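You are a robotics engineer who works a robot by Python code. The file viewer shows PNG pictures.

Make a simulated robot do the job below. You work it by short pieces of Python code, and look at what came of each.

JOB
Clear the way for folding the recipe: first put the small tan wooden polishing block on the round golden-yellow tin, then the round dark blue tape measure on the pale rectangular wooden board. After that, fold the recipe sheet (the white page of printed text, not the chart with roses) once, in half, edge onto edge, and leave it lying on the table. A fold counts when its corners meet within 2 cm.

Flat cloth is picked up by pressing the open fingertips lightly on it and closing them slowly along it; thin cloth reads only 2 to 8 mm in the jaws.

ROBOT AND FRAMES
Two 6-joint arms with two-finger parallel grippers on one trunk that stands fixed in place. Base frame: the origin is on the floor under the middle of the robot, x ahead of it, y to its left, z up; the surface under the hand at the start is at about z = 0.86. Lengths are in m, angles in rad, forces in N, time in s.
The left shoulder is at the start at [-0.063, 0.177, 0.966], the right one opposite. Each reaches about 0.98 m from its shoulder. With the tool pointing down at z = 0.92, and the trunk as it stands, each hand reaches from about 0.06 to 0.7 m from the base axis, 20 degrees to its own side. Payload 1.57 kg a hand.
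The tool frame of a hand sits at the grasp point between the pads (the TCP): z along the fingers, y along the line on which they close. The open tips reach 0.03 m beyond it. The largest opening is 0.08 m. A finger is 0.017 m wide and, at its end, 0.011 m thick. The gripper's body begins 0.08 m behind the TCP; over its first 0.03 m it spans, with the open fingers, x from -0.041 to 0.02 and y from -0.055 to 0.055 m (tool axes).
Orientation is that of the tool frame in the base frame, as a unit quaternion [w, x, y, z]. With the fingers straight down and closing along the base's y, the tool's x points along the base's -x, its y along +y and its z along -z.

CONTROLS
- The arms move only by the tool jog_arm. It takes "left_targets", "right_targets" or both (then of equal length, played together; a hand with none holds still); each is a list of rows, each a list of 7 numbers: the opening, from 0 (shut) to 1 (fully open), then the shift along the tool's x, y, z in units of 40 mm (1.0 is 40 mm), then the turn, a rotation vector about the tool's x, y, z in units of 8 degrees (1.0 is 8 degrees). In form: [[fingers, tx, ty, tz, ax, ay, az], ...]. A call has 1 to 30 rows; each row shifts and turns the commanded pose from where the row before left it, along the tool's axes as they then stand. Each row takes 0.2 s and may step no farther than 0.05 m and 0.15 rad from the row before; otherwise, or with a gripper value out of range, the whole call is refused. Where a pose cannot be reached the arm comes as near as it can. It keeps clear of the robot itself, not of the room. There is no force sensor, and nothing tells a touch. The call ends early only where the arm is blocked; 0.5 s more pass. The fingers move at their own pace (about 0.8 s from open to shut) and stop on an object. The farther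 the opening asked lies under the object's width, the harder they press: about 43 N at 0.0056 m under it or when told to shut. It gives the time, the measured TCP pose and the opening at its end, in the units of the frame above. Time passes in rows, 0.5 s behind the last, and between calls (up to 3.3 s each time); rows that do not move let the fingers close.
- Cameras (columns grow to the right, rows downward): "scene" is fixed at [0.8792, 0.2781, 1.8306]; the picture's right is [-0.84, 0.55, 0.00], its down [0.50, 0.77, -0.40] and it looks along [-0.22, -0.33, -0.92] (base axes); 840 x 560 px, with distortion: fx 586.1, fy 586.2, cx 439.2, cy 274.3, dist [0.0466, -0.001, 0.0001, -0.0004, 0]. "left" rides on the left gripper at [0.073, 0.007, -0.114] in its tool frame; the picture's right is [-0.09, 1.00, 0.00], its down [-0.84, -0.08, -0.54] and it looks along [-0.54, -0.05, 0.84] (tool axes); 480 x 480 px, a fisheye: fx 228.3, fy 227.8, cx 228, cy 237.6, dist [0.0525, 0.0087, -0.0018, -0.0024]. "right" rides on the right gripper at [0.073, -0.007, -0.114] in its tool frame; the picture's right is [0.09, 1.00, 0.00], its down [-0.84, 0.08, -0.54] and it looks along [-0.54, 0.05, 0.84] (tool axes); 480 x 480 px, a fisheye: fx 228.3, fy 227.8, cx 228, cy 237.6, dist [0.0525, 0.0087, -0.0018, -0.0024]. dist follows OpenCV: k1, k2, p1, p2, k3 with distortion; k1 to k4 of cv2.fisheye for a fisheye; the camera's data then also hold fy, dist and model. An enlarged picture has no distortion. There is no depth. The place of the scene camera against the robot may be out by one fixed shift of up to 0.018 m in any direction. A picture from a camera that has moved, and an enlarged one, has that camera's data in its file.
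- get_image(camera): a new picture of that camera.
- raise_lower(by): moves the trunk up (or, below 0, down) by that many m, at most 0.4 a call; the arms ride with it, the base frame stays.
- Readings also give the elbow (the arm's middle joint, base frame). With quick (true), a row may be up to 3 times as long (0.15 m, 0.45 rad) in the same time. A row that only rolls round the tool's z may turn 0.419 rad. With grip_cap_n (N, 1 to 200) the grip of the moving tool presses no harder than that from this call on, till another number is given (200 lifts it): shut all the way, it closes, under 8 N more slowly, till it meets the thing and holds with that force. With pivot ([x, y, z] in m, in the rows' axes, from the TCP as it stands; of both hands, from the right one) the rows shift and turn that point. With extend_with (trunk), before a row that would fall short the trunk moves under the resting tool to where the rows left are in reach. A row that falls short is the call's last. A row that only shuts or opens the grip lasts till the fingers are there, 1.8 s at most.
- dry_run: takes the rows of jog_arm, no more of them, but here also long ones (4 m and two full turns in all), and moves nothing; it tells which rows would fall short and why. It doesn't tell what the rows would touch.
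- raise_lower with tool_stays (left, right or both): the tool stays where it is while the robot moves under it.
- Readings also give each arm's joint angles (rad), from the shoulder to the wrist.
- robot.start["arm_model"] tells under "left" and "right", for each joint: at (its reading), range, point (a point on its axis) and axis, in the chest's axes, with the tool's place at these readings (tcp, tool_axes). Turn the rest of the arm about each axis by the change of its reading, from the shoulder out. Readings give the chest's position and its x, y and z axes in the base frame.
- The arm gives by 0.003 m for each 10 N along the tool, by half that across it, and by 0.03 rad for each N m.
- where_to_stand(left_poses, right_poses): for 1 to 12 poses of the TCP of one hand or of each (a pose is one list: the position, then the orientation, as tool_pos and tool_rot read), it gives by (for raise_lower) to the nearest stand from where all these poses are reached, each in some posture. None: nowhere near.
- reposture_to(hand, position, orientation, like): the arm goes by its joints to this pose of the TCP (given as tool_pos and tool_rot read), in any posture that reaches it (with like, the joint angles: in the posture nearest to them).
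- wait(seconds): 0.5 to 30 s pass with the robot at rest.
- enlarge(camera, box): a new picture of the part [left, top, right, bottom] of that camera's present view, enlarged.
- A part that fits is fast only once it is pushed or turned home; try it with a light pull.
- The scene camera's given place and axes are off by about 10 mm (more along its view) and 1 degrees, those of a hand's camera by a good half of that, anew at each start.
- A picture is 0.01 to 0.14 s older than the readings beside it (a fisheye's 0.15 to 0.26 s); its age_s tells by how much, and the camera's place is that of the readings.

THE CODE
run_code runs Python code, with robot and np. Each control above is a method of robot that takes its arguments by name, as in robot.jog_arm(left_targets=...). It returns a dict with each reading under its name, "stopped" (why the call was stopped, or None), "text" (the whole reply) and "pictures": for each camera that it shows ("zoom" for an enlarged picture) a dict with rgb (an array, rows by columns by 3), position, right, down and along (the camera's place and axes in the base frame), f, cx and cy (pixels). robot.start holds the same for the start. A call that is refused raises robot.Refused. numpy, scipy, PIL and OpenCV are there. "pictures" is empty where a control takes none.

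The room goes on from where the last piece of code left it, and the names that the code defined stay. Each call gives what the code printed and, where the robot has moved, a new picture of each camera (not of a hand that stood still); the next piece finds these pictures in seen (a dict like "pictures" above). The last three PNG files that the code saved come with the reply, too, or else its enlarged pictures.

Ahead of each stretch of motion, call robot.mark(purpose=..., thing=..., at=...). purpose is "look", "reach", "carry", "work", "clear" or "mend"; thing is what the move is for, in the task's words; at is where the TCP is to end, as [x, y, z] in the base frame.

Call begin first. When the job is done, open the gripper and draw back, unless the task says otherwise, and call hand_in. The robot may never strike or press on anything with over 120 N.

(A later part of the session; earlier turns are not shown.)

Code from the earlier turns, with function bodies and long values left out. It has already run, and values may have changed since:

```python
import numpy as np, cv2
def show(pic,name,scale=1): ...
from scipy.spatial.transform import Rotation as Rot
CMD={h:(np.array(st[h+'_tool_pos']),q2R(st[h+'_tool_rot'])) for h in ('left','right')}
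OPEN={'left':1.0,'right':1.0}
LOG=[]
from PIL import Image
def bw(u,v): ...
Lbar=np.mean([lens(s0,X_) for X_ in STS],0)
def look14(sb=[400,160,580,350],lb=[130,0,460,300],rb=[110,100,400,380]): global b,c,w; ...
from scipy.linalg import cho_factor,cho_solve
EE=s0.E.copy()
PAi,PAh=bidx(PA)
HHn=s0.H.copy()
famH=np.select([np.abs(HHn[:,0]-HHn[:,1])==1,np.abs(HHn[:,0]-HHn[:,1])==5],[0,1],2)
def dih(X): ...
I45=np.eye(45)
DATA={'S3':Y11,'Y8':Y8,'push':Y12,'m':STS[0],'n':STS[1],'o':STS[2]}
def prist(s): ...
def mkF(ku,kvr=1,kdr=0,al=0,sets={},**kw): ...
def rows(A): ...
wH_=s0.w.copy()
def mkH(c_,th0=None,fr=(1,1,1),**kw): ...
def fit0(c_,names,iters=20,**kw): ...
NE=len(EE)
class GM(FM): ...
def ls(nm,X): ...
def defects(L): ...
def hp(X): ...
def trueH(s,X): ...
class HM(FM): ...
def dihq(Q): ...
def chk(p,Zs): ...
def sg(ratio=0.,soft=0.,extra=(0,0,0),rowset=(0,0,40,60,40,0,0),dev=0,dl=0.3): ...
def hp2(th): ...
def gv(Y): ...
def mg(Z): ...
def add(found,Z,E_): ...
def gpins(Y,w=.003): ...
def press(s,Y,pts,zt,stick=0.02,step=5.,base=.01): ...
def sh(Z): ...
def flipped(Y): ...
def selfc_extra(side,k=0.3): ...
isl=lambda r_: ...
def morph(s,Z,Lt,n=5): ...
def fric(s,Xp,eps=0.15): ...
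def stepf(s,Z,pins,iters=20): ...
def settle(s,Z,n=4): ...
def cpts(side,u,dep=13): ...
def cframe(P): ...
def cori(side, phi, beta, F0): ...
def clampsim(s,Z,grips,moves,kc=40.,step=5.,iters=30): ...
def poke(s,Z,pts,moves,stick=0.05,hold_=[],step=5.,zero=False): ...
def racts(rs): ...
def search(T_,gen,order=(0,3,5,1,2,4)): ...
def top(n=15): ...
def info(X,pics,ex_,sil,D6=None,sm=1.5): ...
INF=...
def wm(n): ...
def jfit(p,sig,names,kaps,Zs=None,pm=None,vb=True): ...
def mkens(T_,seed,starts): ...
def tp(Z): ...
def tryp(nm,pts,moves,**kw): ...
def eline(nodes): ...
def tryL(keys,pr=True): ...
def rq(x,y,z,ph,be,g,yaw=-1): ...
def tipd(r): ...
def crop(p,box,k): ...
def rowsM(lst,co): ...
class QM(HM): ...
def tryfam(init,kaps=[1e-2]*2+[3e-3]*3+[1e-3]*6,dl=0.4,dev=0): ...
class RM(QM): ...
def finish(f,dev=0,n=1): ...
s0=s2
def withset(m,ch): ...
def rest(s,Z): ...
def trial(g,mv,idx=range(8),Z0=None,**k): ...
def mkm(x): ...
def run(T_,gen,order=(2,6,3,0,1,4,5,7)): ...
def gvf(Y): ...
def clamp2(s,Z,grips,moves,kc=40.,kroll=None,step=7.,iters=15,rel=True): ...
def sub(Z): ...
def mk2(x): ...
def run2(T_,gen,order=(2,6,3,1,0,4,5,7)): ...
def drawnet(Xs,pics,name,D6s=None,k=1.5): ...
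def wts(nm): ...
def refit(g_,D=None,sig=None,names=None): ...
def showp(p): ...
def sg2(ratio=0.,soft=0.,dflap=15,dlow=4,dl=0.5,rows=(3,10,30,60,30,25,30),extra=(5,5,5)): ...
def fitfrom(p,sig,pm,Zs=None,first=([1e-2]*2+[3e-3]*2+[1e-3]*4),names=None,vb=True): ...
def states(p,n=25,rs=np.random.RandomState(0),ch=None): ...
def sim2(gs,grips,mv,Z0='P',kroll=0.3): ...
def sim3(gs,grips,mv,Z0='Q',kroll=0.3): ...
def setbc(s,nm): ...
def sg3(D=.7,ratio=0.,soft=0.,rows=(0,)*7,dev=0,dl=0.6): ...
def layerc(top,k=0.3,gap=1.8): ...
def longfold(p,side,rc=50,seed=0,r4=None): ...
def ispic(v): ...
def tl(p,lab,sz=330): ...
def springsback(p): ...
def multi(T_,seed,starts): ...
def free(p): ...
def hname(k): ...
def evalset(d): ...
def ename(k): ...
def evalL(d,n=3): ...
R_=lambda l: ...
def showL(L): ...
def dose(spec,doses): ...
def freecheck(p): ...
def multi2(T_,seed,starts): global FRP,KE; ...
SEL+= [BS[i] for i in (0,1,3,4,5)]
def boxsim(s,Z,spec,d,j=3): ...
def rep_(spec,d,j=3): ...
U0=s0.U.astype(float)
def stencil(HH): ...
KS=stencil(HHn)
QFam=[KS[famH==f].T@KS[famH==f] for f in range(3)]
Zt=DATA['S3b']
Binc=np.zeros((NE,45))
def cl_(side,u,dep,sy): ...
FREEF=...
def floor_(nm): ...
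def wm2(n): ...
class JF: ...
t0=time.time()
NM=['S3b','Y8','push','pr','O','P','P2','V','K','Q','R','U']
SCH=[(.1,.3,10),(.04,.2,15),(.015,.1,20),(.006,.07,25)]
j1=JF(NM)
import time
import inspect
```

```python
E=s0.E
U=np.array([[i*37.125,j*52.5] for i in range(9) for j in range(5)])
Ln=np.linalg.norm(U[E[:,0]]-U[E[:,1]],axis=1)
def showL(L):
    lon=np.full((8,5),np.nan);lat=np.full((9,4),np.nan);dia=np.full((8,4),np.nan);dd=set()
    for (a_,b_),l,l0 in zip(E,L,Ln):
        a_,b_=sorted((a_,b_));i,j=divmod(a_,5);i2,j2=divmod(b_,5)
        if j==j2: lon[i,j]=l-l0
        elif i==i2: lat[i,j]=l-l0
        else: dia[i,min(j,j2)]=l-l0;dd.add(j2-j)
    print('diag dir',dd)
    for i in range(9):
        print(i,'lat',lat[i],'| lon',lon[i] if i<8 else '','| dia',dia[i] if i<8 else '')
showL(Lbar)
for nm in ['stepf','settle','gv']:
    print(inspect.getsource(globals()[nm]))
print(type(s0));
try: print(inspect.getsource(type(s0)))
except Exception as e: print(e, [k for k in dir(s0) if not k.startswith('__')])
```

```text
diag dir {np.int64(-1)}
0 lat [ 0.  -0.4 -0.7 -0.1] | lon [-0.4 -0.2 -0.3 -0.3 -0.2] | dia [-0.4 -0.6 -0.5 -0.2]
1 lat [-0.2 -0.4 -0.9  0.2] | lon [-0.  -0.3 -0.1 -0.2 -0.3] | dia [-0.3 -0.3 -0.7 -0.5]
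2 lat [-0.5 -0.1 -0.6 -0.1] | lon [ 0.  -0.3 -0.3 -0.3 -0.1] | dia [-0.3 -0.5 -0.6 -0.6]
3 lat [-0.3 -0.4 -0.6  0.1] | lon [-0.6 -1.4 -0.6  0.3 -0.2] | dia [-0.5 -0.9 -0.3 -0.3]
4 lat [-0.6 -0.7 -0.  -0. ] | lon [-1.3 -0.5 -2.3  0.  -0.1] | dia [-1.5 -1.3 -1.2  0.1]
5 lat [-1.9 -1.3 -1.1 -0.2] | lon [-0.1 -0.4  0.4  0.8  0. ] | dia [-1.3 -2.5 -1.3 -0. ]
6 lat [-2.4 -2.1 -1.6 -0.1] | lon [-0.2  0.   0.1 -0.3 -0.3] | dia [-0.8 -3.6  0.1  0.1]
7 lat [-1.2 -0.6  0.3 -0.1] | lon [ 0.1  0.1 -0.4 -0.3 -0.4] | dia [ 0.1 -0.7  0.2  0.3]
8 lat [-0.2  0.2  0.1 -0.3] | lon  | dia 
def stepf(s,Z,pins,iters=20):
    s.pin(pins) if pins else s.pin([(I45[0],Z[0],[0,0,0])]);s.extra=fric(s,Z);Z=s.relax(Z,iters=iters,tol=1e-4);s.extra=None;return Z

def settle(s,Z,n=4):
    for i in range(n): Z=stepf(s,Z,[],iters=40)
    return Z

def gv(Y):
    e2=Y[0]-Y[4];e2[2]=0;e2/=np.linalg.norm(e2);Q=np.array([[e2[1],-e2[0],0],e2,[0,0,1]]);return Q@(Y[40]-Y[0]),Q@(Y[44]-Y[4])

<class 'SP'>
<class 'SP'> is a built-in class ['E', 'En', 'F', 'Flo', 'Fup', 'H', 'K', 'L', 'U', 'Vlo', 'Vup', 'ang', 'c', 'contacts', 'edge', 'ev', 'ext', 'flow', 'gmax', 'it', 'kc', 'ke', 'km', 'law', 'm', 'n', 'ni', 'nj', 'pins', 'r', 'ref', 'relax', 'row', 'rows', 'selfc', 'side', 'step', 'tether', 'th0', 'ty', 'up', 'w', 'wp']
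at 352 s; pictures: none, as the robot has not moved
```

```python
np.set_printoptions(precision=3,suppress=True,linewidth=220)
def tipof(r,h):
    P=np.array(r[h+'_tool_pos']);q=r[h+'_tool_rot'];R=Rot.from_quat([q[1],q[2],q[3],q[0]]).as_matrix();return P+0.03*R[:,2],R
for i,r in enumerate(LOG):
    s_=''
    for h in ('left','right'):
        t_,R_x=tipof(r,h);s_+=' | %s tip %s zdir %s w %.3f'%(h[0],t_.round(3),R_x[:,2].round(2),r[h+'_width'])
    print(i,r['clock'],s_,list(r['pictures'].keys()))
```

```text
029 0.989] zdir [ 0.14 -0.99 -0.  ] w 0.002 | r tip [ 0.599 -0.133  0.868] zdir [-0.09  0.68 -0.73] w 0.000 []
66 201.0  | l tip [0.396 0.014 0.888] zdir [-0.02 -0.93 -0.38] w 0.002 | r tip [ 0.599 -0.133  0.866] zdir [-0.09  0.68 -0.73] w 0.000 []
67 202.1  | l tip [0.395 0.015 0.889] zdir [-0.03 -0.92 -0.38] w 0.036 | r tip [ 0.599 -0.133  0.866] zdir [-0.09  0.68 -0.73] w 0.000 []
68 204.2  | l tip [0.39  0.048 0.893] zdir [-0.03 -0.92 -0.38] w 0.040 | r tip [ 0.599 -0.135  0.879] zdir [-0.09  0.67 -0.73] w 0.000 []
69 208.5  | l tip [ 0.396 -0.022  0.874] zdir [ 0.08 -0.92 -0.37] w 0.004 | r tip [0.521 0.003 0.865] zdir [-0.12  0.49 -0.86] w 0.000 []
70 211.0  | l tip [ 0.377 -0.02   0.876] zdir [ 0.08 -0.92 -0.38] w 0.003 | r tip [0.52  0.003 0.865] zdir [-0.12  0.49 -0.86] w 0.000 []
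71 213.0  | l tip [ 0.372 -0.02   0.875] zdir [-0.02 -0.92 -0.38] w 0.003 | r tip [0.517 0.002 0.865] zdir [-0.13  0.49 -0.86] w 0.000 []
72 219.3  | l tip [ 0.366 -0.02   0.876] zdir [-0.01 -0.93 -0.38] w 0.002 | r tip [0.517 0.002 0.865] zdir [-0.14  0.49 -0.86] w 0.000 []
73 220.5  | l tip [ 0.364 -0.02   0.876] zdir [-0.01 -0.93 -0.38] w 0.002 | r tip [0.518 0.002 0.865] zdir [-0.14  0.5  -0.86] w 0.000 []
74 221.8  | l tip [ 0.362 -0.019  0.877] zdir [ 0.   -0.92 -0.38] w 0.002 | r tip [0.517 0.003 0.864] zdir [-0.14  0.49 -0.86] w 0.000 []
75 222.7  | l tip [ 0.358 -0.019  0.877] zdir [ 0.   -0.92 -0.38] w 0.002 | r tip [0.517 0.002 0.864] zdir [-0.15  0.49 -0.86] w 0.000 []
76 224.8  | l tip [ 0.367 -0.019  0.877] zdir [-0.04 -0.92 -0.38] w 0.002 | r tip [ 0.478 -0.002  0.896] zdir [-0.07  0.49 -0.87] w 0.000 []
77 228.3  | l tip [ 0.357 -0.021  0.874] zdir [-0.01 -0.92 -0.38] w 0.002 | r tip [ 0.465 -0.003  0.866] zdir [-0.09  0.51 -0.85] w 0.000 []
78 229.8  | l tip [ 0.353 -0.021  0.874] zdir [-0.   -0.92 -0.38] w 0.002 | r tip [ 0.462 -0.004  0.865] zdir [-0.1   0.51 -0.85] w 0.000 []
79 233.6  | l tip [ 0.353 -0.022  0.872] zdir [-0.05 -0.96 -0.29] w 0.044 | r tip [ 0.549 -0.153  0.901] zdir [ 0.01  0.68 -0.73] w 0.000 []
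80 242.6  | l tip [ 0.352 -0.022  0.872] zdir [-0.05 -0.96 -0.29] w 0.044 | r tip [ 0.545 -0.071  0.861] zdir [ 0. -0. -1.] w 0.080 []
81 245.4  | l tip [0.357 0.046 0.887] zdir [-0.05 -0.96 -0.29] w 0.044 | r tip [ 0.493 -0.07   0.862] zdir [ 0. -0. -1.] w 0.080 []
82 248.1  | l tip [0.357 0.046 0.888] zdir [-0.06 -0.96 -0.29] w 0.044 | r tip [ 0.579 -0.067  0.861] zdir [-0.  0. -1.] w 0.080 []
83 260.2  | l tip [0.389 0.007 0.878] zdir [-0.05 -0.96 -0.29] w 0.044 | r tip [ 0.653 -0.134  0.866] zdir [-0.01  0.68 -0.73] w 0.000 []
84 266.6  | l tip [0.477 0.009 0.992] zdir [ 0.02 -1.    0.  ] w 0.002 | r tip [ 0.652 -0.134  0.867] zdir [-0.01  0.69 -0.73] w 0.000 []
85 270.6  | l tip [0.632 0.014 0.896] zdir [-0.03 -0.96 -0.29] w 0.002 | r tip [ 0.651 -0.134  0.867] zdir [-0.01  0.69 -0.73] w 0.000 []
86 273.7  | l tip [0.541 0.011 0.993] zdir [ 0.1  -0.99 -0.06] w 0.002 | r tip [ 0.651 -0.134  0.867] zdir [-0.01  0.69 -0.73] w 0.000 []
87 275.8  | l tip [0.541 0.011 0.993] zdir [ 0.1  -0.99 -0.07] w 0.002 | r tip [ 0.595 -0.208  0.899] zdir [-0.    0.68 -0.73] w 0.000 []
88 277.8  | l tip [0.593 0.013 0.98 ] zdir [-0.02 -0.99 -0.12] w 0.002 | r tip [ 0.595 -0.208  0.9  ] zdir [-0.    0.68 -0.73] w 0.000 []
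89 279.1  | l tip [0.593 0.014 0.98 ] zdir [-0.02 -0.99 -0.11] w 0.031 | r tip [ 0.595 -0.208  0.9  ] zdir [-0.    0.68 -0.73] w 0.000 []
90 281.6  | l tip [ 0.636 -0.004  0.919] zdir [-0.02 -0.98 -0.21] w 0.025 | r tip [ 0.595 -0.208  0.9  ] zdir [-0.    0.68 -0.73] w 0.000 []
91 285.1  | l tip [0.651 0.055 0.904] zdir [-0.05 -0.95 -0.31] w 0.028 | r tip [ 0.595 -0.208  0.9  ] zdir [-0.    0.68 -0.73] w 0.000 []
92 288.6  | l tip [0.651 0.055 0.904] zdir [-0.05 -0.95 -0.31] w 0.028 | r tip [ 0.506 -0.114  0.867] zdir [ 0.21  0.66 -0.73] w 0.000 []
93 291.0  | l tip [0.651 0.055 0.904] zdir [-0.05 -0.95 -0.31] w 0.028 | r tip [ 0.523 -0.12   0.917] zdir [ 0.21  0.66 -0.73] w 0.000 []
94 295.1  | l tip [0.604 0.023 0.896] zdir [-0.24 -0.92 -0.32] w 0.022 | r tip [ 0.566 -0.146  0.892] zdir [ 0.24  0.9  -0.37] w 0.022 []
95 295.8  | l tip [0.604 0.022 0.896] zdir [-0.24 -0.92 -0.32] w 0.002 | r tip [ 0.566 -0.146  0.892] zdir [ 0.24  0.9  -0.37] w 0.002 []
96 297.2  | l tip [0.602 0.023 0.896] zdir [-0.24 -0.92 -0.32] w 0.002 | r tip [ 0.567 -0.148  0.892] zdir [ 0.23  0.9  -0.36] w 0.002 []
97 298.7  | l tip [0.601 0.023 0.895] zdir [-0.24 -0.92 -0.32] w 0.002 | r tip [ 0.566 -0.147  0.892] zdir [ 0.24  0.9  -0.37] w 0.002 []
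98 301.6  | l tip [0.604 0.022 0.895] zdir [-0.24 -0.92 -0.32] w 0.024 | r tip [ 0.566 -0.147  0.892] zdir [ 0.24  0.9  -0.37] w 0.024 []
99 302.6  | l tip [0.604 0.022 0.895] zdir [-0.24 -0.92 -0.32] w 0.035 | r tip [ 0.566 -0.147  0.892] zdir [ 0.24  0.9  -0.37] w 0.035 []
100 304.6  | l tip [0.604 0.022 0.895] zdir [-0.24 -0.92 -0.32] w 0.035 | r tip [ 0.558 -0.173  0.896] zdir [ 0.24  0.9  -0.37] w 0.035 []
101 307.2  | l tip [0.604 0.022 0.895] zdir [-0.24 -0.92 -0.32] w 0.035 | r tip [ 0.662 -0.158  0.87 ] zdir [ 0.19  0.61 -0.76] w 0.000 []
102 309.5  | l tip [0.604 0.022 0.895] zdir [-0.24 -0.92 -0.32] w 0.035 | r tip [ 0.628 -0.148  0.87 ] zdir [ 0.19  0.61 -0.76] w 0.000 []
103 311.4  | l tip [0.611 0.057 0.898] zdir [-0.24 -0.92 -0.32] w 0.035 | r tip [ 0.628 -0.149  0.87 ] zdir [ 0.19  0.61 -0.76] w 0.000 []
104 313.3  | l tip [0.611 0.057 0.898] zdir [-0.24 -0.92 -0.32] w 0.035 | r tip [ 0.647 -0.154  0.871] zdir [ 0.19  0.61 -0.76] w 0.000 []
105 317.1  | l tip [0.6   0.025 0.896] zdir [-0.24 -0.92 -0.32] w 0.027 | r tip [ 0.543 -0.131  0.891] zdir [ 0.16  0.9  -0.4 ] w 0.026 []
106 319.2  | l tip [0.599 0.025 0.905] zdir [-0.22 -0.94 -0.24] w 0.002 | r tip [ 0.544 -0.131  0.9  ] zdir [ 0.19  0.92 -0.34] w 0.002 []
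107 320.5  | l tip [0.601 0.027 0.904] zdir [-0.23 -0.94 -0.24] w 0.002 | r tip [ 0.541 -0.134  0.901] zdir [ 0.2   0.92 -0.32] w 0.002 []
108 322.2  | l tip [0.601 0.028 0.904] zdir [-0.23 -0.94 -0.24] w 0.002 | r tip [ 0.541 -0.135  0.901] zdir [ 0.2   0.93 -0.32] w 0.002 []
109 324.1  | l tip [0.6   0.027 0.904] zdir [-0.23 -0.94 -0.24] w 0.002 | r tip [ 0.54  -0.136  0.902] zdir [ 0.2   0.93 -0.31] w 0.002 []
110 325.8  | l tip [0.599 0.027 0.904] zdir [-0.22 -0.94 -0.25] w 0.002 | r tip [ 0.543 -0.134  0.901] zdir [ 0.19  0.92 -0.34] w 0.002 []
111 327.6  | l tip [0.601 0.027 0.904] zdir [-0.22 -0.94 -0.24] w 0.002 | r tip [ 0.542 -0.135  0.901] zdir [ 0.2   0.92 -0.33] w 0.002 []
112 328.8  | l tip [0.6   0.025 0.905] zdir [-0.22 -0.94 -0.25] w 0.002 | r tip [ 0.543 -0.133  0.901] zdir [ 0.19  0.92 -0.34] w 0.002 []
113 331.2  | l tip [0.598 0.027 0.894] zdir [-0.21 -0.92 -0.33] w 0.002 | r tip [ 0.542 -0.132  0.89 ] zdir [ 0.28  0.88 -0.39] w 0.002 []
114 333.8  | l tip [0.598 0.024 0.897] zdir [-0.21 -0.92 -0.33] w 0.035 | r tip [ 0.542 -0.131  0.894] zdir [ 0.28  0.88 -0.39] w 0.034 []
115 336.3  | l tip [0.57  0.034 0.905] zdir [-0.2  -0.94 -0.28] w 0.002 | r tip [ 0.542 -0.131  0.894] zdir [ 0.28  0.88 -0.39] w 0.034 []
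116 341.0  | l tip [0.593 0.029 0.913] zdir [-0.21 -0.95 -0.23] w 0.002 | r tip [ 0.559 -0.139  0.908] zdir [ 0.2   0.94 -0.26] w 0.002 []
117 343.1  | l tip [0.55  0.043 0.906] zdir [-0.17 -0.96 -0.24] w 0.002 | r tip [ 0.517 -0.125  0.9  ] zdir [ 0.24  0.93 -0.28] w 0.002 []
118 344.2  | l tip [0.549 0.043 0.906] zdir [-0.16 -0.96 -0.24] w 0.002 | r tip [ 0.517 -0.125  0.901] zdir [ 0.24  0.93 -0.28] w 0.037 []
119 345.7  | l tip [0.549 0.043 0.906] zdir [-0.16 -0.96 -0.24] w 0.002 | r tip [ 0.523 -0.123  0.901] zdir [ 0.23  0.93 -0.28] w 0.002 []
120 347.6  | l tip [0.568 0.038 0.904] zdir [-0.19 -0.94 -0.29] w 0.026 | r tip [ 0.523 -0.123  0.901] zdir [ 0.24  0.93 -0.28] w 0.002 []
121 349.5  | l tip [0.568 0.041 0.904] zdir [-0.23 -0.93 -0.27] w 0.001 | r tip [ 0.522 -0.124  0.902] zdir [ 0.22  0.94 -0.27] w 0.002 []
122 351.8  | l tip [0.599 0.028 0.896] zdir [-0.11 -0.93 -0.35] w 0.001 | r tip [ 0.554 -0.133  0.893] zdir [ 0.32  0.86 -0.39] w 0.002 []
at 352 s; pictures: none, as the robot has not moved
```

```python
for i,r in enumerate(LOG[:66]):
    s_=''
    for h in ('left','right'):
        t_,R_x=tipof(r,h);s_+=' |%s %s %s w%.0f'%(h[0],(t_*1000).round(0).astype(int),(R_x[:,2]*100).round(0).astype(int),r[h+'_width']*1000)
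    print(i,r['clock'],s_.replace('  ',' ').replace('  ',' '),len(r['pictures']))
big=[k for k,v in globals().items() if isinstance(v,dict) and 'rgb' in v]
print(big)
```

```text
0 3.1  |l [664 39 928] [ 46 -61 -64] w80 |r [ 516 -180 1093] [ 0 0 -100] w80 0
1 6.3  |l [682 17 876] [ 46 -61 -64] w59 |r [ 516 -180 1093] [ 0 0 -100] w80 0
2 7.7  |l [682 16 916] [ 47 -61 -65] w59 |r [ 516 -180 1093] [ 0 0 -100] w80 0
3 10.5  |l [863 224 896] [ 76 0 -64] w59 |r [ 516 -180 1093] [ 0 0 -100] w80 0
4 11.0  |l [863 224 896] [ 77 0 -64] w59 |r [ 517 -178 1092] [ 0 0 -100] w80 0
5 11.8  |l [864 224 893] [ 77 0 -64] w80 |r [ 517 -178 1092] [ 0 0 -100] w80 0
6 16.1  |l [471 45 916] [ 0 0 -100] w40 |r [ 513 -172 912] [ 8 64 -76] w80 0
7 18.4  |l [471 45 916] [ 0 0 -100] w40 |r [ 514 -160 870] [ 7 64 -76] w70 0
8 22.0  |l [471 45 916] [ 0 0 -100] w40 |r [ 831 -111 889] [ 64 4 -77] w70 0
9 22.4  |l [471 45 916] [ 0 0 -100] w40 |r [ 830 -111 889] [ 64 4 -77] w70 0
10 23.1  |l [471 45 916] [ 0 0 -100] w40 |r [ 830 -110 888] [ 64 4 -77] w80 0
11 27.3  |l [471 45 916] [ 0 0 -100] w40 |r [ 482 -121 914] [ 0 0 -100] w40 0
12 29.1  |l [507 47 862] [ 0 0 -100] w40 |r [ 518 -118 861] [ 0 0 -100] w40 0
13 31.1  |l [456 43 861] [ 0 0 -100] w40 |r [ 458 -122 861] [ 0 0 -100] w40 0
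14 32.1  |l [456 43 879] [ 0 0 -100] w40 |r [ 458 -123 879] [ 0 0 -100] w40 0
15 35.6  |l [687 18 866] [ 12 -67 -73] w0 |r [418 -38 862] [ 86 0 -50] w40 0
16 38.0  |l [686 17 866] [ 12 -68 -73] w0 |r [420 -38 867] [ 88 1 -47] w2 0
17 40.4  |l [687 18 866] [ 12 -68 -73] w0 |r [469 -39 959] [ 44 0 -90] w2 0
18 43.6  |l [687 18 866] [ 12 -68 -73] w0 |r [638 -39 931] [ 6 1 -100] w2 0
19 45.4  |l [687 18 866] [ 12 -68 -73] w0 |r [660 -39 927] [ 16 0 -99] w68 0
20 48.0  |l [564 75 921] [ 0 -68 -73] w0 |r [664 -40 891] [ 16 0 -99] w80 0
21 50.0  |l [564 75 921] [ 0 -68 -73] w0 |r [647 -35 883] [ 16 0 -99] w80 0
22 52.3  |l [557 14 881] [ 0 -68 -73] w0 |r [639 -33 882] [ 16 0 -99] w80 0
23 53.7  |l [555 13 867] [ 0 -68 -73] w0 |r [638 -38 878] [ 16 0 -99] w80 0
24 56.7  |l [554 14 866] [ 0 -68 -73] w0 |r [ 554 -101 861] [ 0 0 -100] w0 0
25 59.8  |l [551 26 905] [ 0 -68 -73] w27 |r [ 551 -101 899] [ 0 0 -100] w24 0
26 62.4  |l [551 -19 867] [ 0 -68 -73] w0 |r [548 -66 861] [ 0 0 -100] w0 0
27 70.3  |l [553 -18 911] [ 0 -68 -73] w0 |r [550 -68 905] [ 0 0 -100] w0 0
28 73.6  |l [594 94 936] [ 0 -68 -73] w80 |r [619 -41 876] [ 0 0 -100] w0 0
29 75.5  |l [594 94 936] [ 0 -68 -73] w80 |r [615 -40 922] [ 0 0 -100] w0 0
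30 81.1  |l [594 94 937] [ 0 -68 -73] w80 |r [608 -8 870] [ 0 0 -100] w0 0
31 84.4  |l [511 -12 867] [ 0 -69 -73] w0 |r [589 -7 869] [ 0 0 -100] w0 0
32 87.5  |l [511 -12 867] [ 0 -69 -73] w0 |r [591 -11 915] [ 0 0 -100] w0 0
33 90.3  |l [600 110 939] [ 0 -68 -73] w80 |r [ 652 -157 867] [ 0 0 -100] w0 0
34 91.8  |l [600 109 939] [ 0 -68 -73] w80 |r [ 650 -148 866] [ 0 0 -100] w0 0
35 93.8  |l [600 109 939] [ 0 -68 -73] w80 |r [ 651 -162 868] [ 0 0 -100] w0 0
36 108.8  |l [600 109 939] [ 0 -68 -73] w80 |r [579 7 887] [ 0 0 -100] w80 0
37 111.5  |l [600 109 939] [ 0 -68 -73] w80 |r [562 4 861] [ 0 0 -100] w80 0
38 113.8  |l [600 109 939] [ 0 -68 -73] w80 |r [551 4 862] [ 0 0 -100] w59 0
39 116.8  |l [600 109 939] [ 0 -68 -73] w80 |r [570 5 915] [ 0 0 -100] w80 0
40 123.2  |l [600 109 939] [ 0 -68 -73] w80 |r [578 2 864] [ 0 0 -100] w80 0
41 125.3  |l [600 109 939] [ 0 -68 -73] w80 |r [589 -8 865] [ 0 0 -100] w80 0
42 130.3  |l [622 100 889] [ 5 -68 -73] w0 |r [671 -9 890] [ 2 67 -75] w0 0
43 131.9  |l [617 84 871] [ 6 -68 -73] w0 |r [674 -6 867] [ 2 67 -74] w0 0
44 133.8  |l [619 68 870] [ 6 -68 -73] w0 |r [674 -6 867] [ 2 67 -74] w0 0
45 135.6  |l [627 58 871] [ 6 -68 -73] w0 |r [674 -6 867] [ 2 67 -74] w0 0
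46 138.4  |l [626 54 868] [ 6 -68 -73] w0 |r [660 4 871] [ 2 67 -74] w0 0
47 140.8  |l [626 54 868] [ 6 -68 -73] w0 |r [675 -5 870] [ 2 67 -74] w0 0
48 145.7  |l [539 8 891] [ 9 -68 -73] w0 |r [676 -6 869] [ 2 67 -74] w0 0
49 151.7  |l [599 49 866] [ 10 -68 -73] w0 |r [651 0 874] [ 2 67 -74] w0 0
50 153.1  |l [599 49 866] [ 10 -68 -73] w0 |r [657 -27 905] [ 2 67 -74] w0 0
51 156.1  |l [600 119 924] [ 0 -68 -73] w0 |r [657 -27 905] [ 1 67 -74] w0 0
52 160.2  |l [612 83 897] [ 16 -89 -42] w20 |r [675 -6 867] [ 2 67 -74] w0 0
53 163.7  |l [616 51 888] [ 15 -89 -42] w2 |r [676 -6 867] [ 2 67 -74] w0 0
54 165.4  |l [612 49 908] [ 15 -89 -42] w2 |r [676 -6 867] [ 2 67 -74] w0 0
55 168.3  |l [630 47 886] [ 10 -92 -38] w15 |r [672 -53 930] [ 2 67 -74] w0 0
56 170.5  |l [624 94 895] [ 10 -92 -38] w24 |r [549 33 928] [ -4 34 -94] w0 0
57 173.0  |l [625 93 895] [ 10 -92 -38] w24 |r [550 33 866] [ -4 34 -94] w0 0
58 175.4  |l [625 93 895] [ 10 -92 -38] w24 |r [548 34 927] [ -4 34 -94] w0 0
59 179.1  |l [623 52 885] [ 34 -85 -41] w21 |r [ 599 -133 868] [ -9 68 -73] w0 0
60 183.1  |l [675 38 895] [ 16 -95 -28] w2 |r [ 599 -133 868] [ -9 68 -73] w0 0
61 185.7  |l [636 49 885] [ 27 -88 -39] w20 |r [ 599 -133 868] [ -9 68 -73] w0 0
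62 189.1  |l [661 46 881] [ 21 -88 -42] w2 |r [ 599 -133 868] [ -9 68 -73] w0 0
63 190.1  |l [660 46 882] [ 20 -88 -42] w12 |r [ 599 -133 868] [ -9 68 -73] w0 0
64 193.4  |l [628 54 886] [ 5 -91 -41] w2 |r [ 599 -133 868] [ -9 68 -73] w0 0
65 197.7  |l [499 29 989] [ 14 -99 0] w2 |r [ 599 -133 868] [ -9 68 -73] w0 0
['p', 'L', 'LT', 'sb', 'lf', 'rf', 'pic', 'b', 'sm', 'rm', 'l2', 'lfull', 'b2', 'r3p', 'l3p', 's3p', 'e0', 'c', 'lf_', 'c2', 'a3', 'a4', 'b5', 'a5', 'c5', 'a6', 'r0', 'z1', 'z2', 'a_held', 'b_held', 'c_held', 'zB', 'zL', 'zA', 'c_free', 'b_free', 'cc', 'rz', 'sz', 'lz', 'zs', 'pa', 'pc', 'p317', 'p332', 'p349', 'w1', 'rf_', 'sz2', 'rz2', 'aL', 'cS', 'bR', 'aL2', 'cS2', 'e1', 'e3', 'zz', 'c3', 'w', 'bb', 'scz', 'wf', 'cz', 'bz', 'wz', 't1', 'cur', 'ps', 'wz1', 'wz2', 'wz0', 'ce', 'w_', 'b1', 'b3', 'cM', 'bM', 'wM', 'bM2', 'bM3', 'bM4', 'cU', 'bU', 'c1', 'cU2', 'bU2', 'wU2', 'cR', 'wR', 'cF', 'bF', 'wF', 'wl', 'br', 'wl2', 'cH', 'wH', 'bH', 'l0', 'z3', 'zl', 'c0', 'w0_', 'b0', 'zr', 'wl_', 'wr_', 'wc_']
at 352 s; pictures: none, as the robot has not moved
```

```python
from PIL import ImageDraw
def mont(names,ncol=6,sz=(330,300)):
    ims=[]
    for n_ in names:
        im=Image.fromarray(globals()[n_]['rgb']);im.thumbnail(sz);bg=Image.new('RGB',sz);bg.paste(im,(0,0));ImageDraw.Draw(bg).text((3,3),n_,fill=(0,255,0));ims.append(np.array(bg))
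    while len(ims)%ncol: ims.append(np.zeros_like(ims[0]))
    return np.vstack([np.hstack(ims[i:i+ncol]) for i in range(0,len(ims),ncol)])
show(mont(big[8:44]),'c.png');show(mont(big[44:80]),'l.png')
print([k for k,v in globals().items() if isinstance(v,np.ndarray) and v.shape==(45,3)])
```

```text
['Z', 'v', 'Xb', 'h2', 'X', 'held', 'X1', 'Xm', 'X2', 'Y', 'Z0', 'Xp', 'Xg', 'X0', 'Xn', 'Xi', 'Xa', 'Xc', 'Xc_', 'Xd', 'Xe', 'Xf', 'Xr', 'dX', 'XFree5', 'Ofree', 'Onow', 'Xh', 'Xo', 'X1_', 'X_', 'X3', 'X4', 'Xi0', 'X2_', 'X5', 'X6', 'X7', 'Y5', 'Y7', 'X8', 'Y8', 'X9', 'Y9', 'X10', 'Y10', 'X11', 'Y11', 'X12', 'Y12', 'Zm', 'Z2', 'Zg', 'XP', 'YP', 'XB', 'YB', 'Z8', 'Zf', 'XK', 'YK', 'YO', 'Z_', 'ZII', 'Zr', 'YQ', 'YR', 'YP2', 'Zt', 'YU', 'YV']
at 352 s; pictures: c.png, l.png
```

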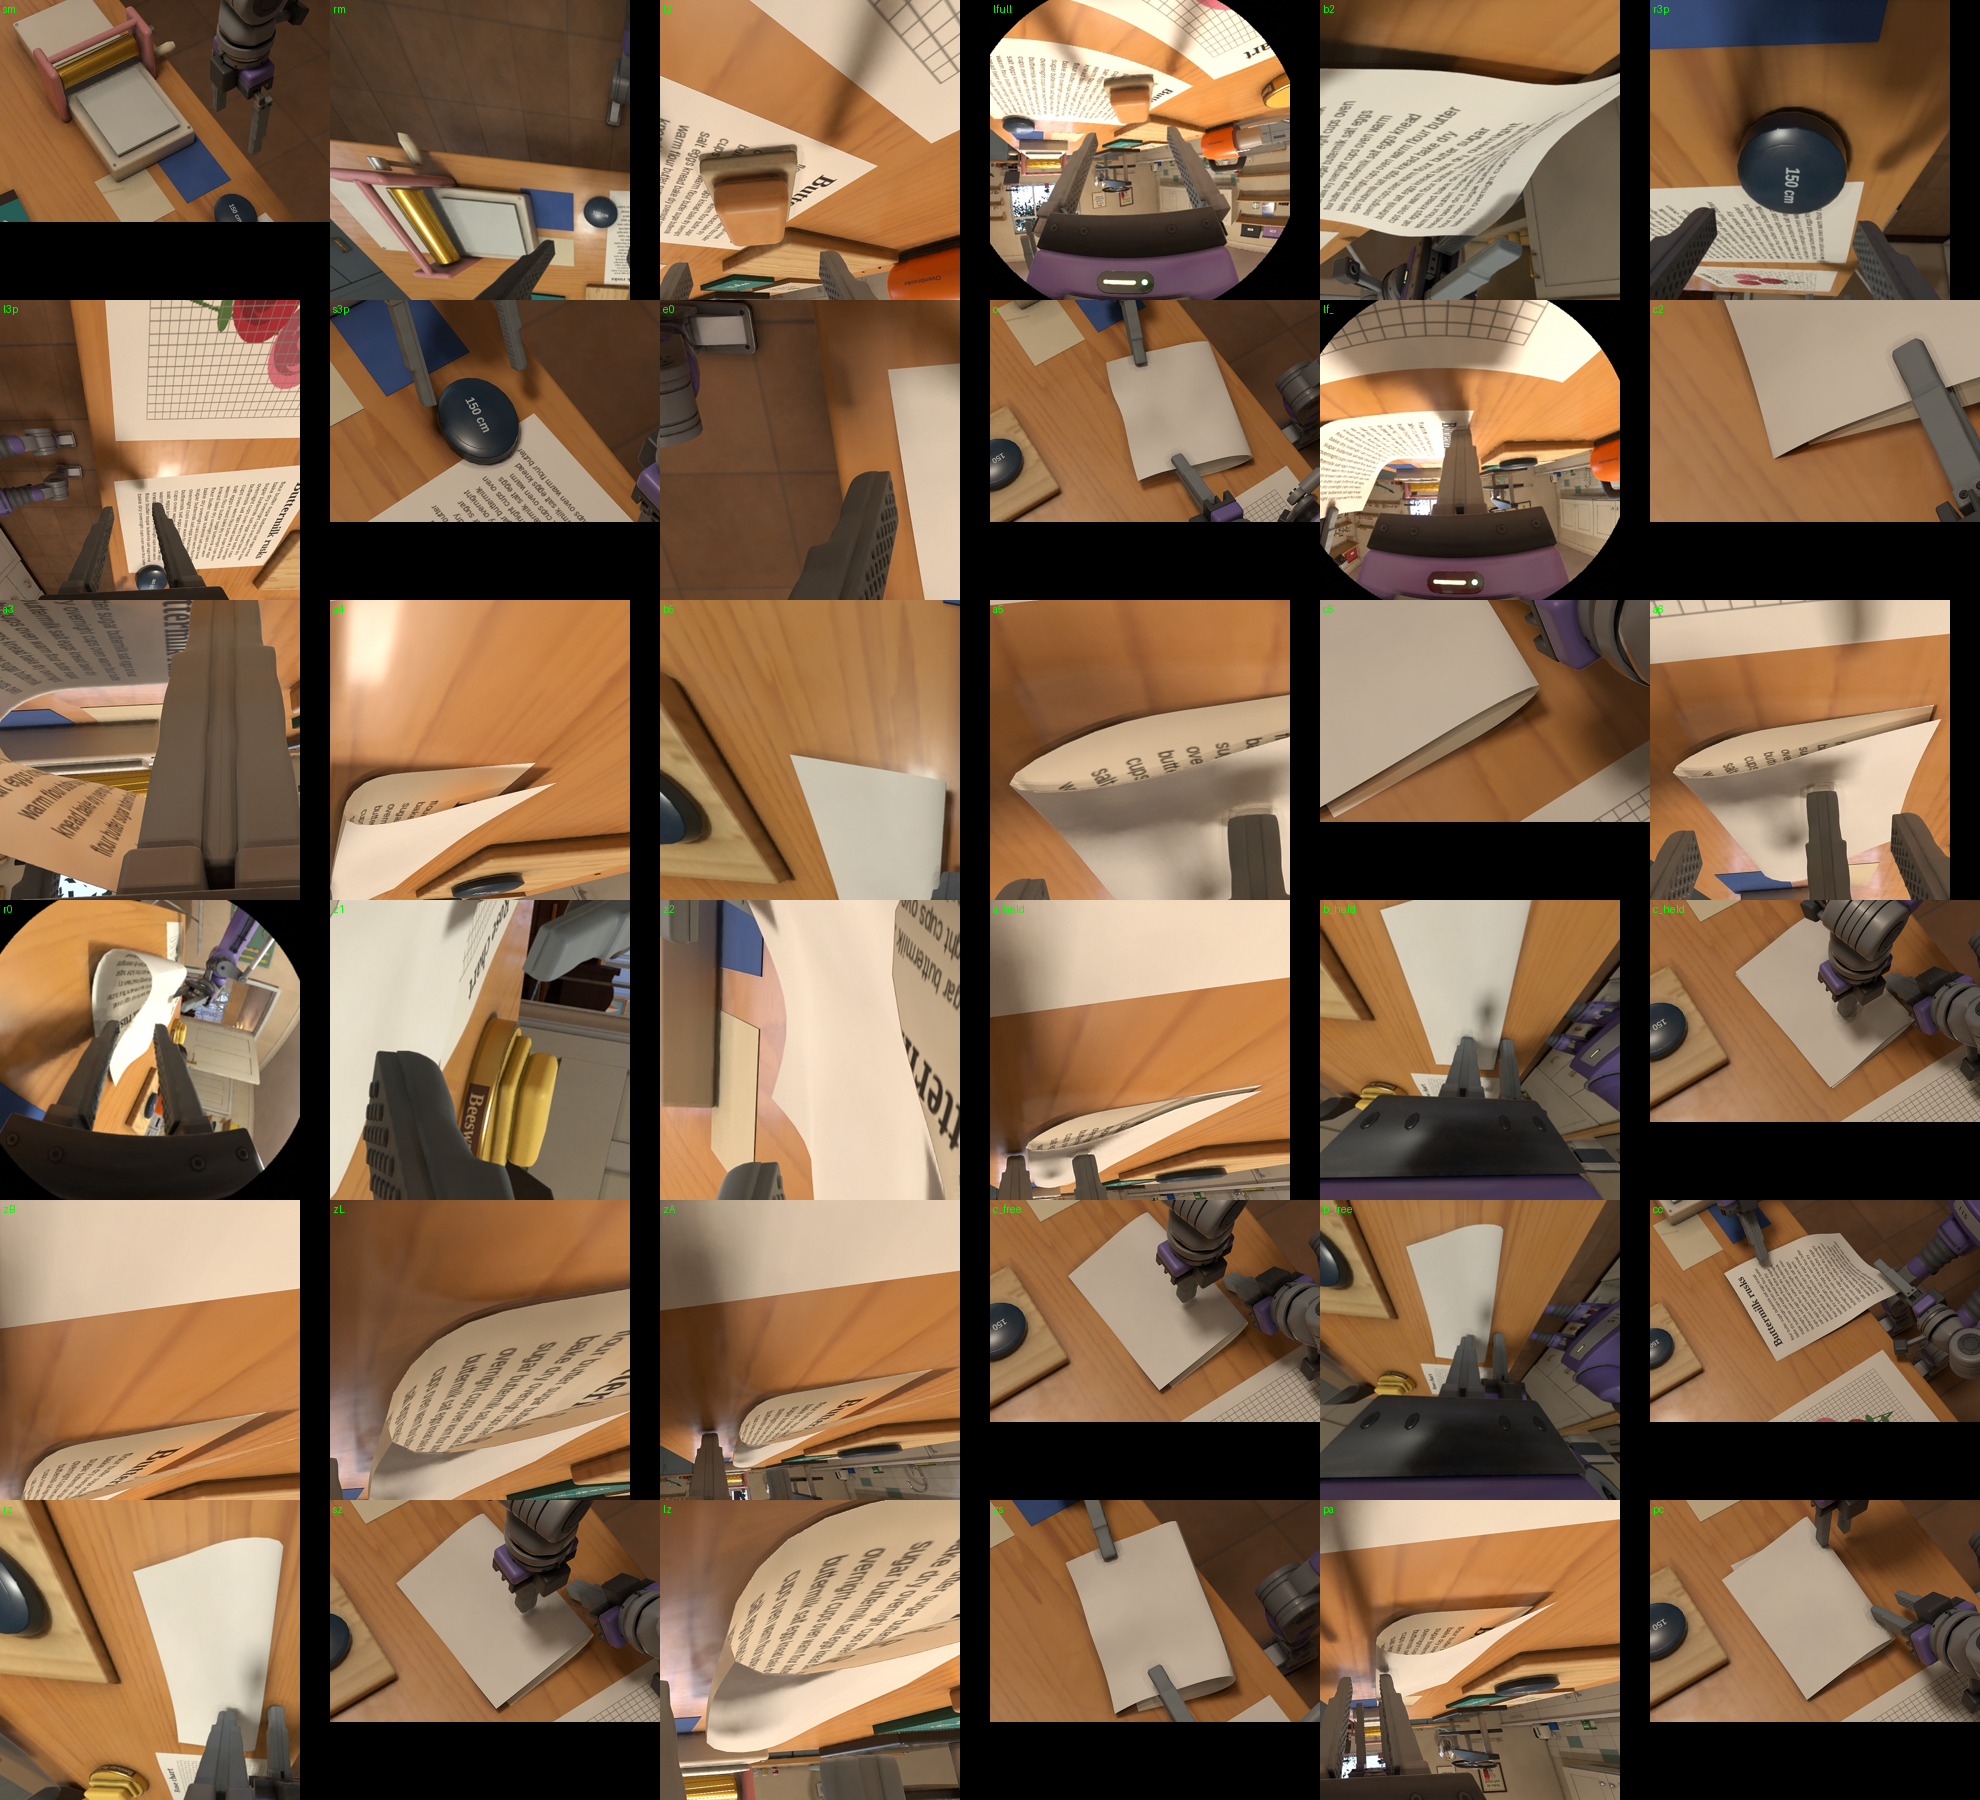

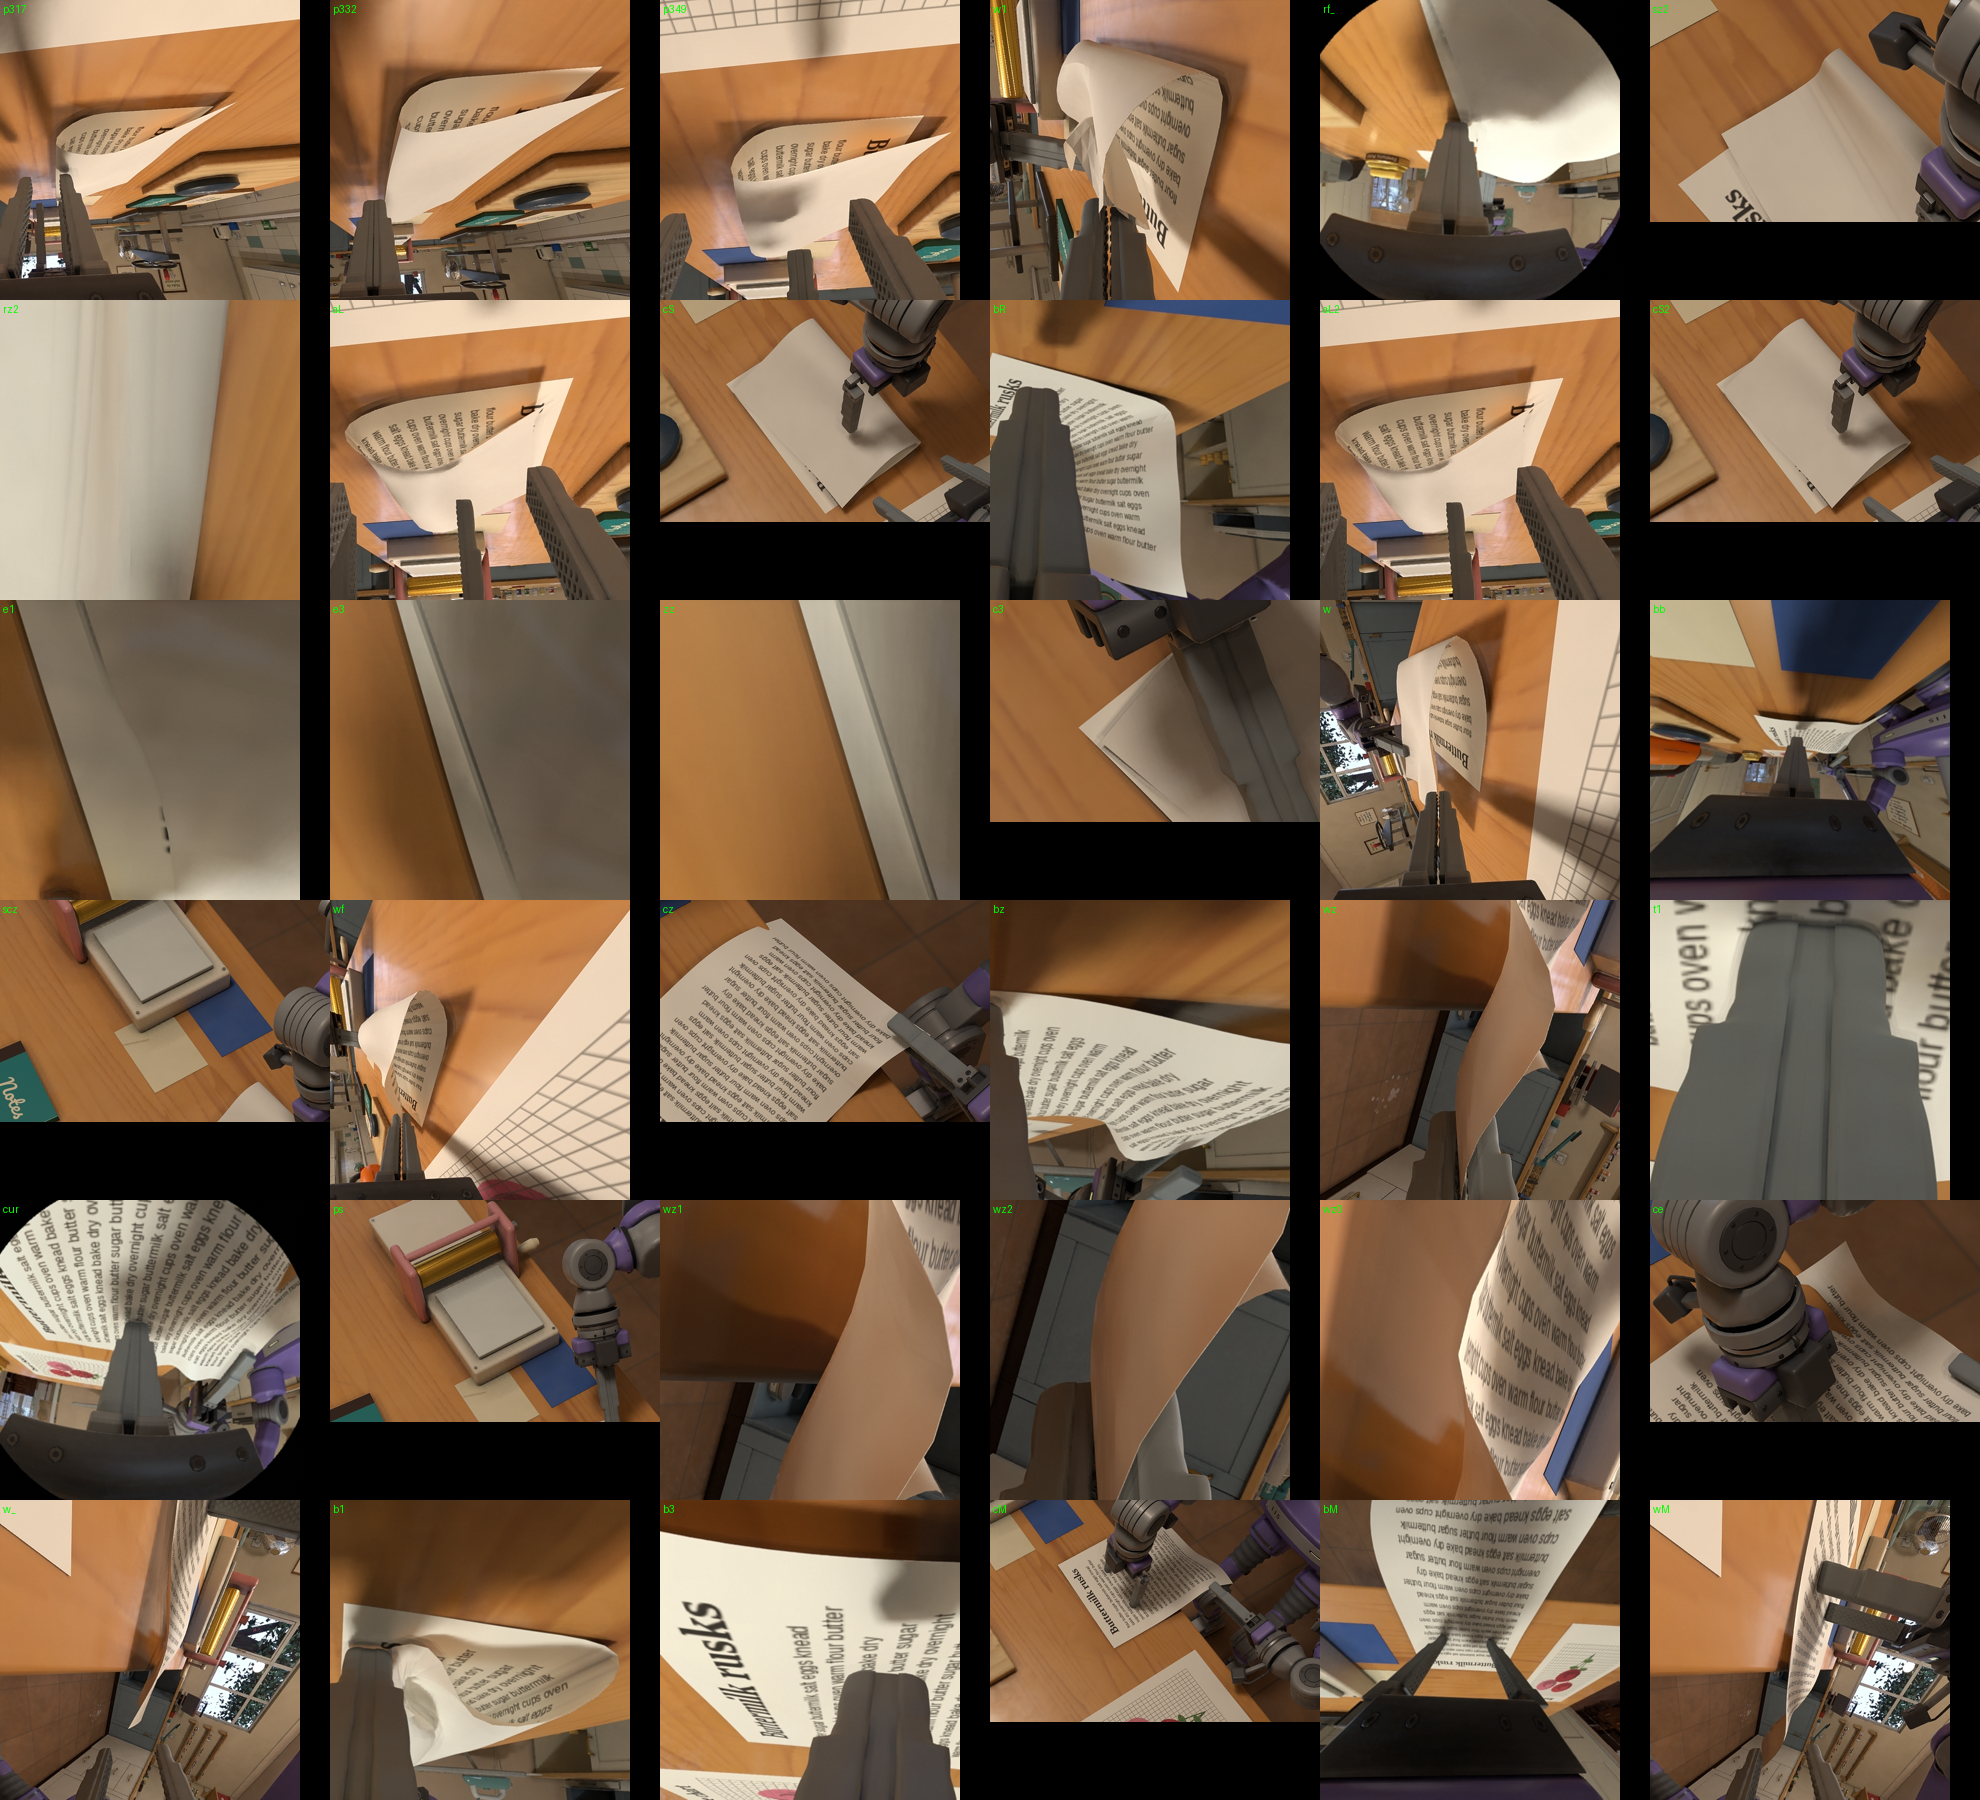

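```python
print(len(SEL))
for s_,Z_ in SEL:
    print(s_.law, np.round(np.median(s_.K),1), 'sets rms',np.degrees(np.sqrt((s_.th0**2).mean())).round(1),'max',np.degrees(np.abs(s_.th0).max()).round(0), s_.ke, np.r_[gv(Z_)].round(0))
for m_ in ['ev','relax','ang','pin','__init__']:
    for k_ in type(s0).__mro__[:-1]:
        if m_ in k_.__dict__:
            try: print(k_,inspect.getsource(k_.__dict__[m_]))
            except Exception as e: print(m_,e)
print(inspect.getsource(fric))
```

```text
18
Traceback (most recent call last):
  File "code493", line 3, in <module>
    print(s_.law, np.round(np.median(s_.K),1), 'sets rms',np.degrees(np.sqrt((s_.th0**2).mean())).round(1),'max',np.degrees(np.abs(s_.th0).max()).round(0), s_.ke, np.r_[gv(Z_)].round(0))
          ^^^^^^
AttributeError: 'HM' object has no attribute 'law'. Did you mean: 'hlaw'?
at 352 s; pictures: none, as the robot has not moved
```

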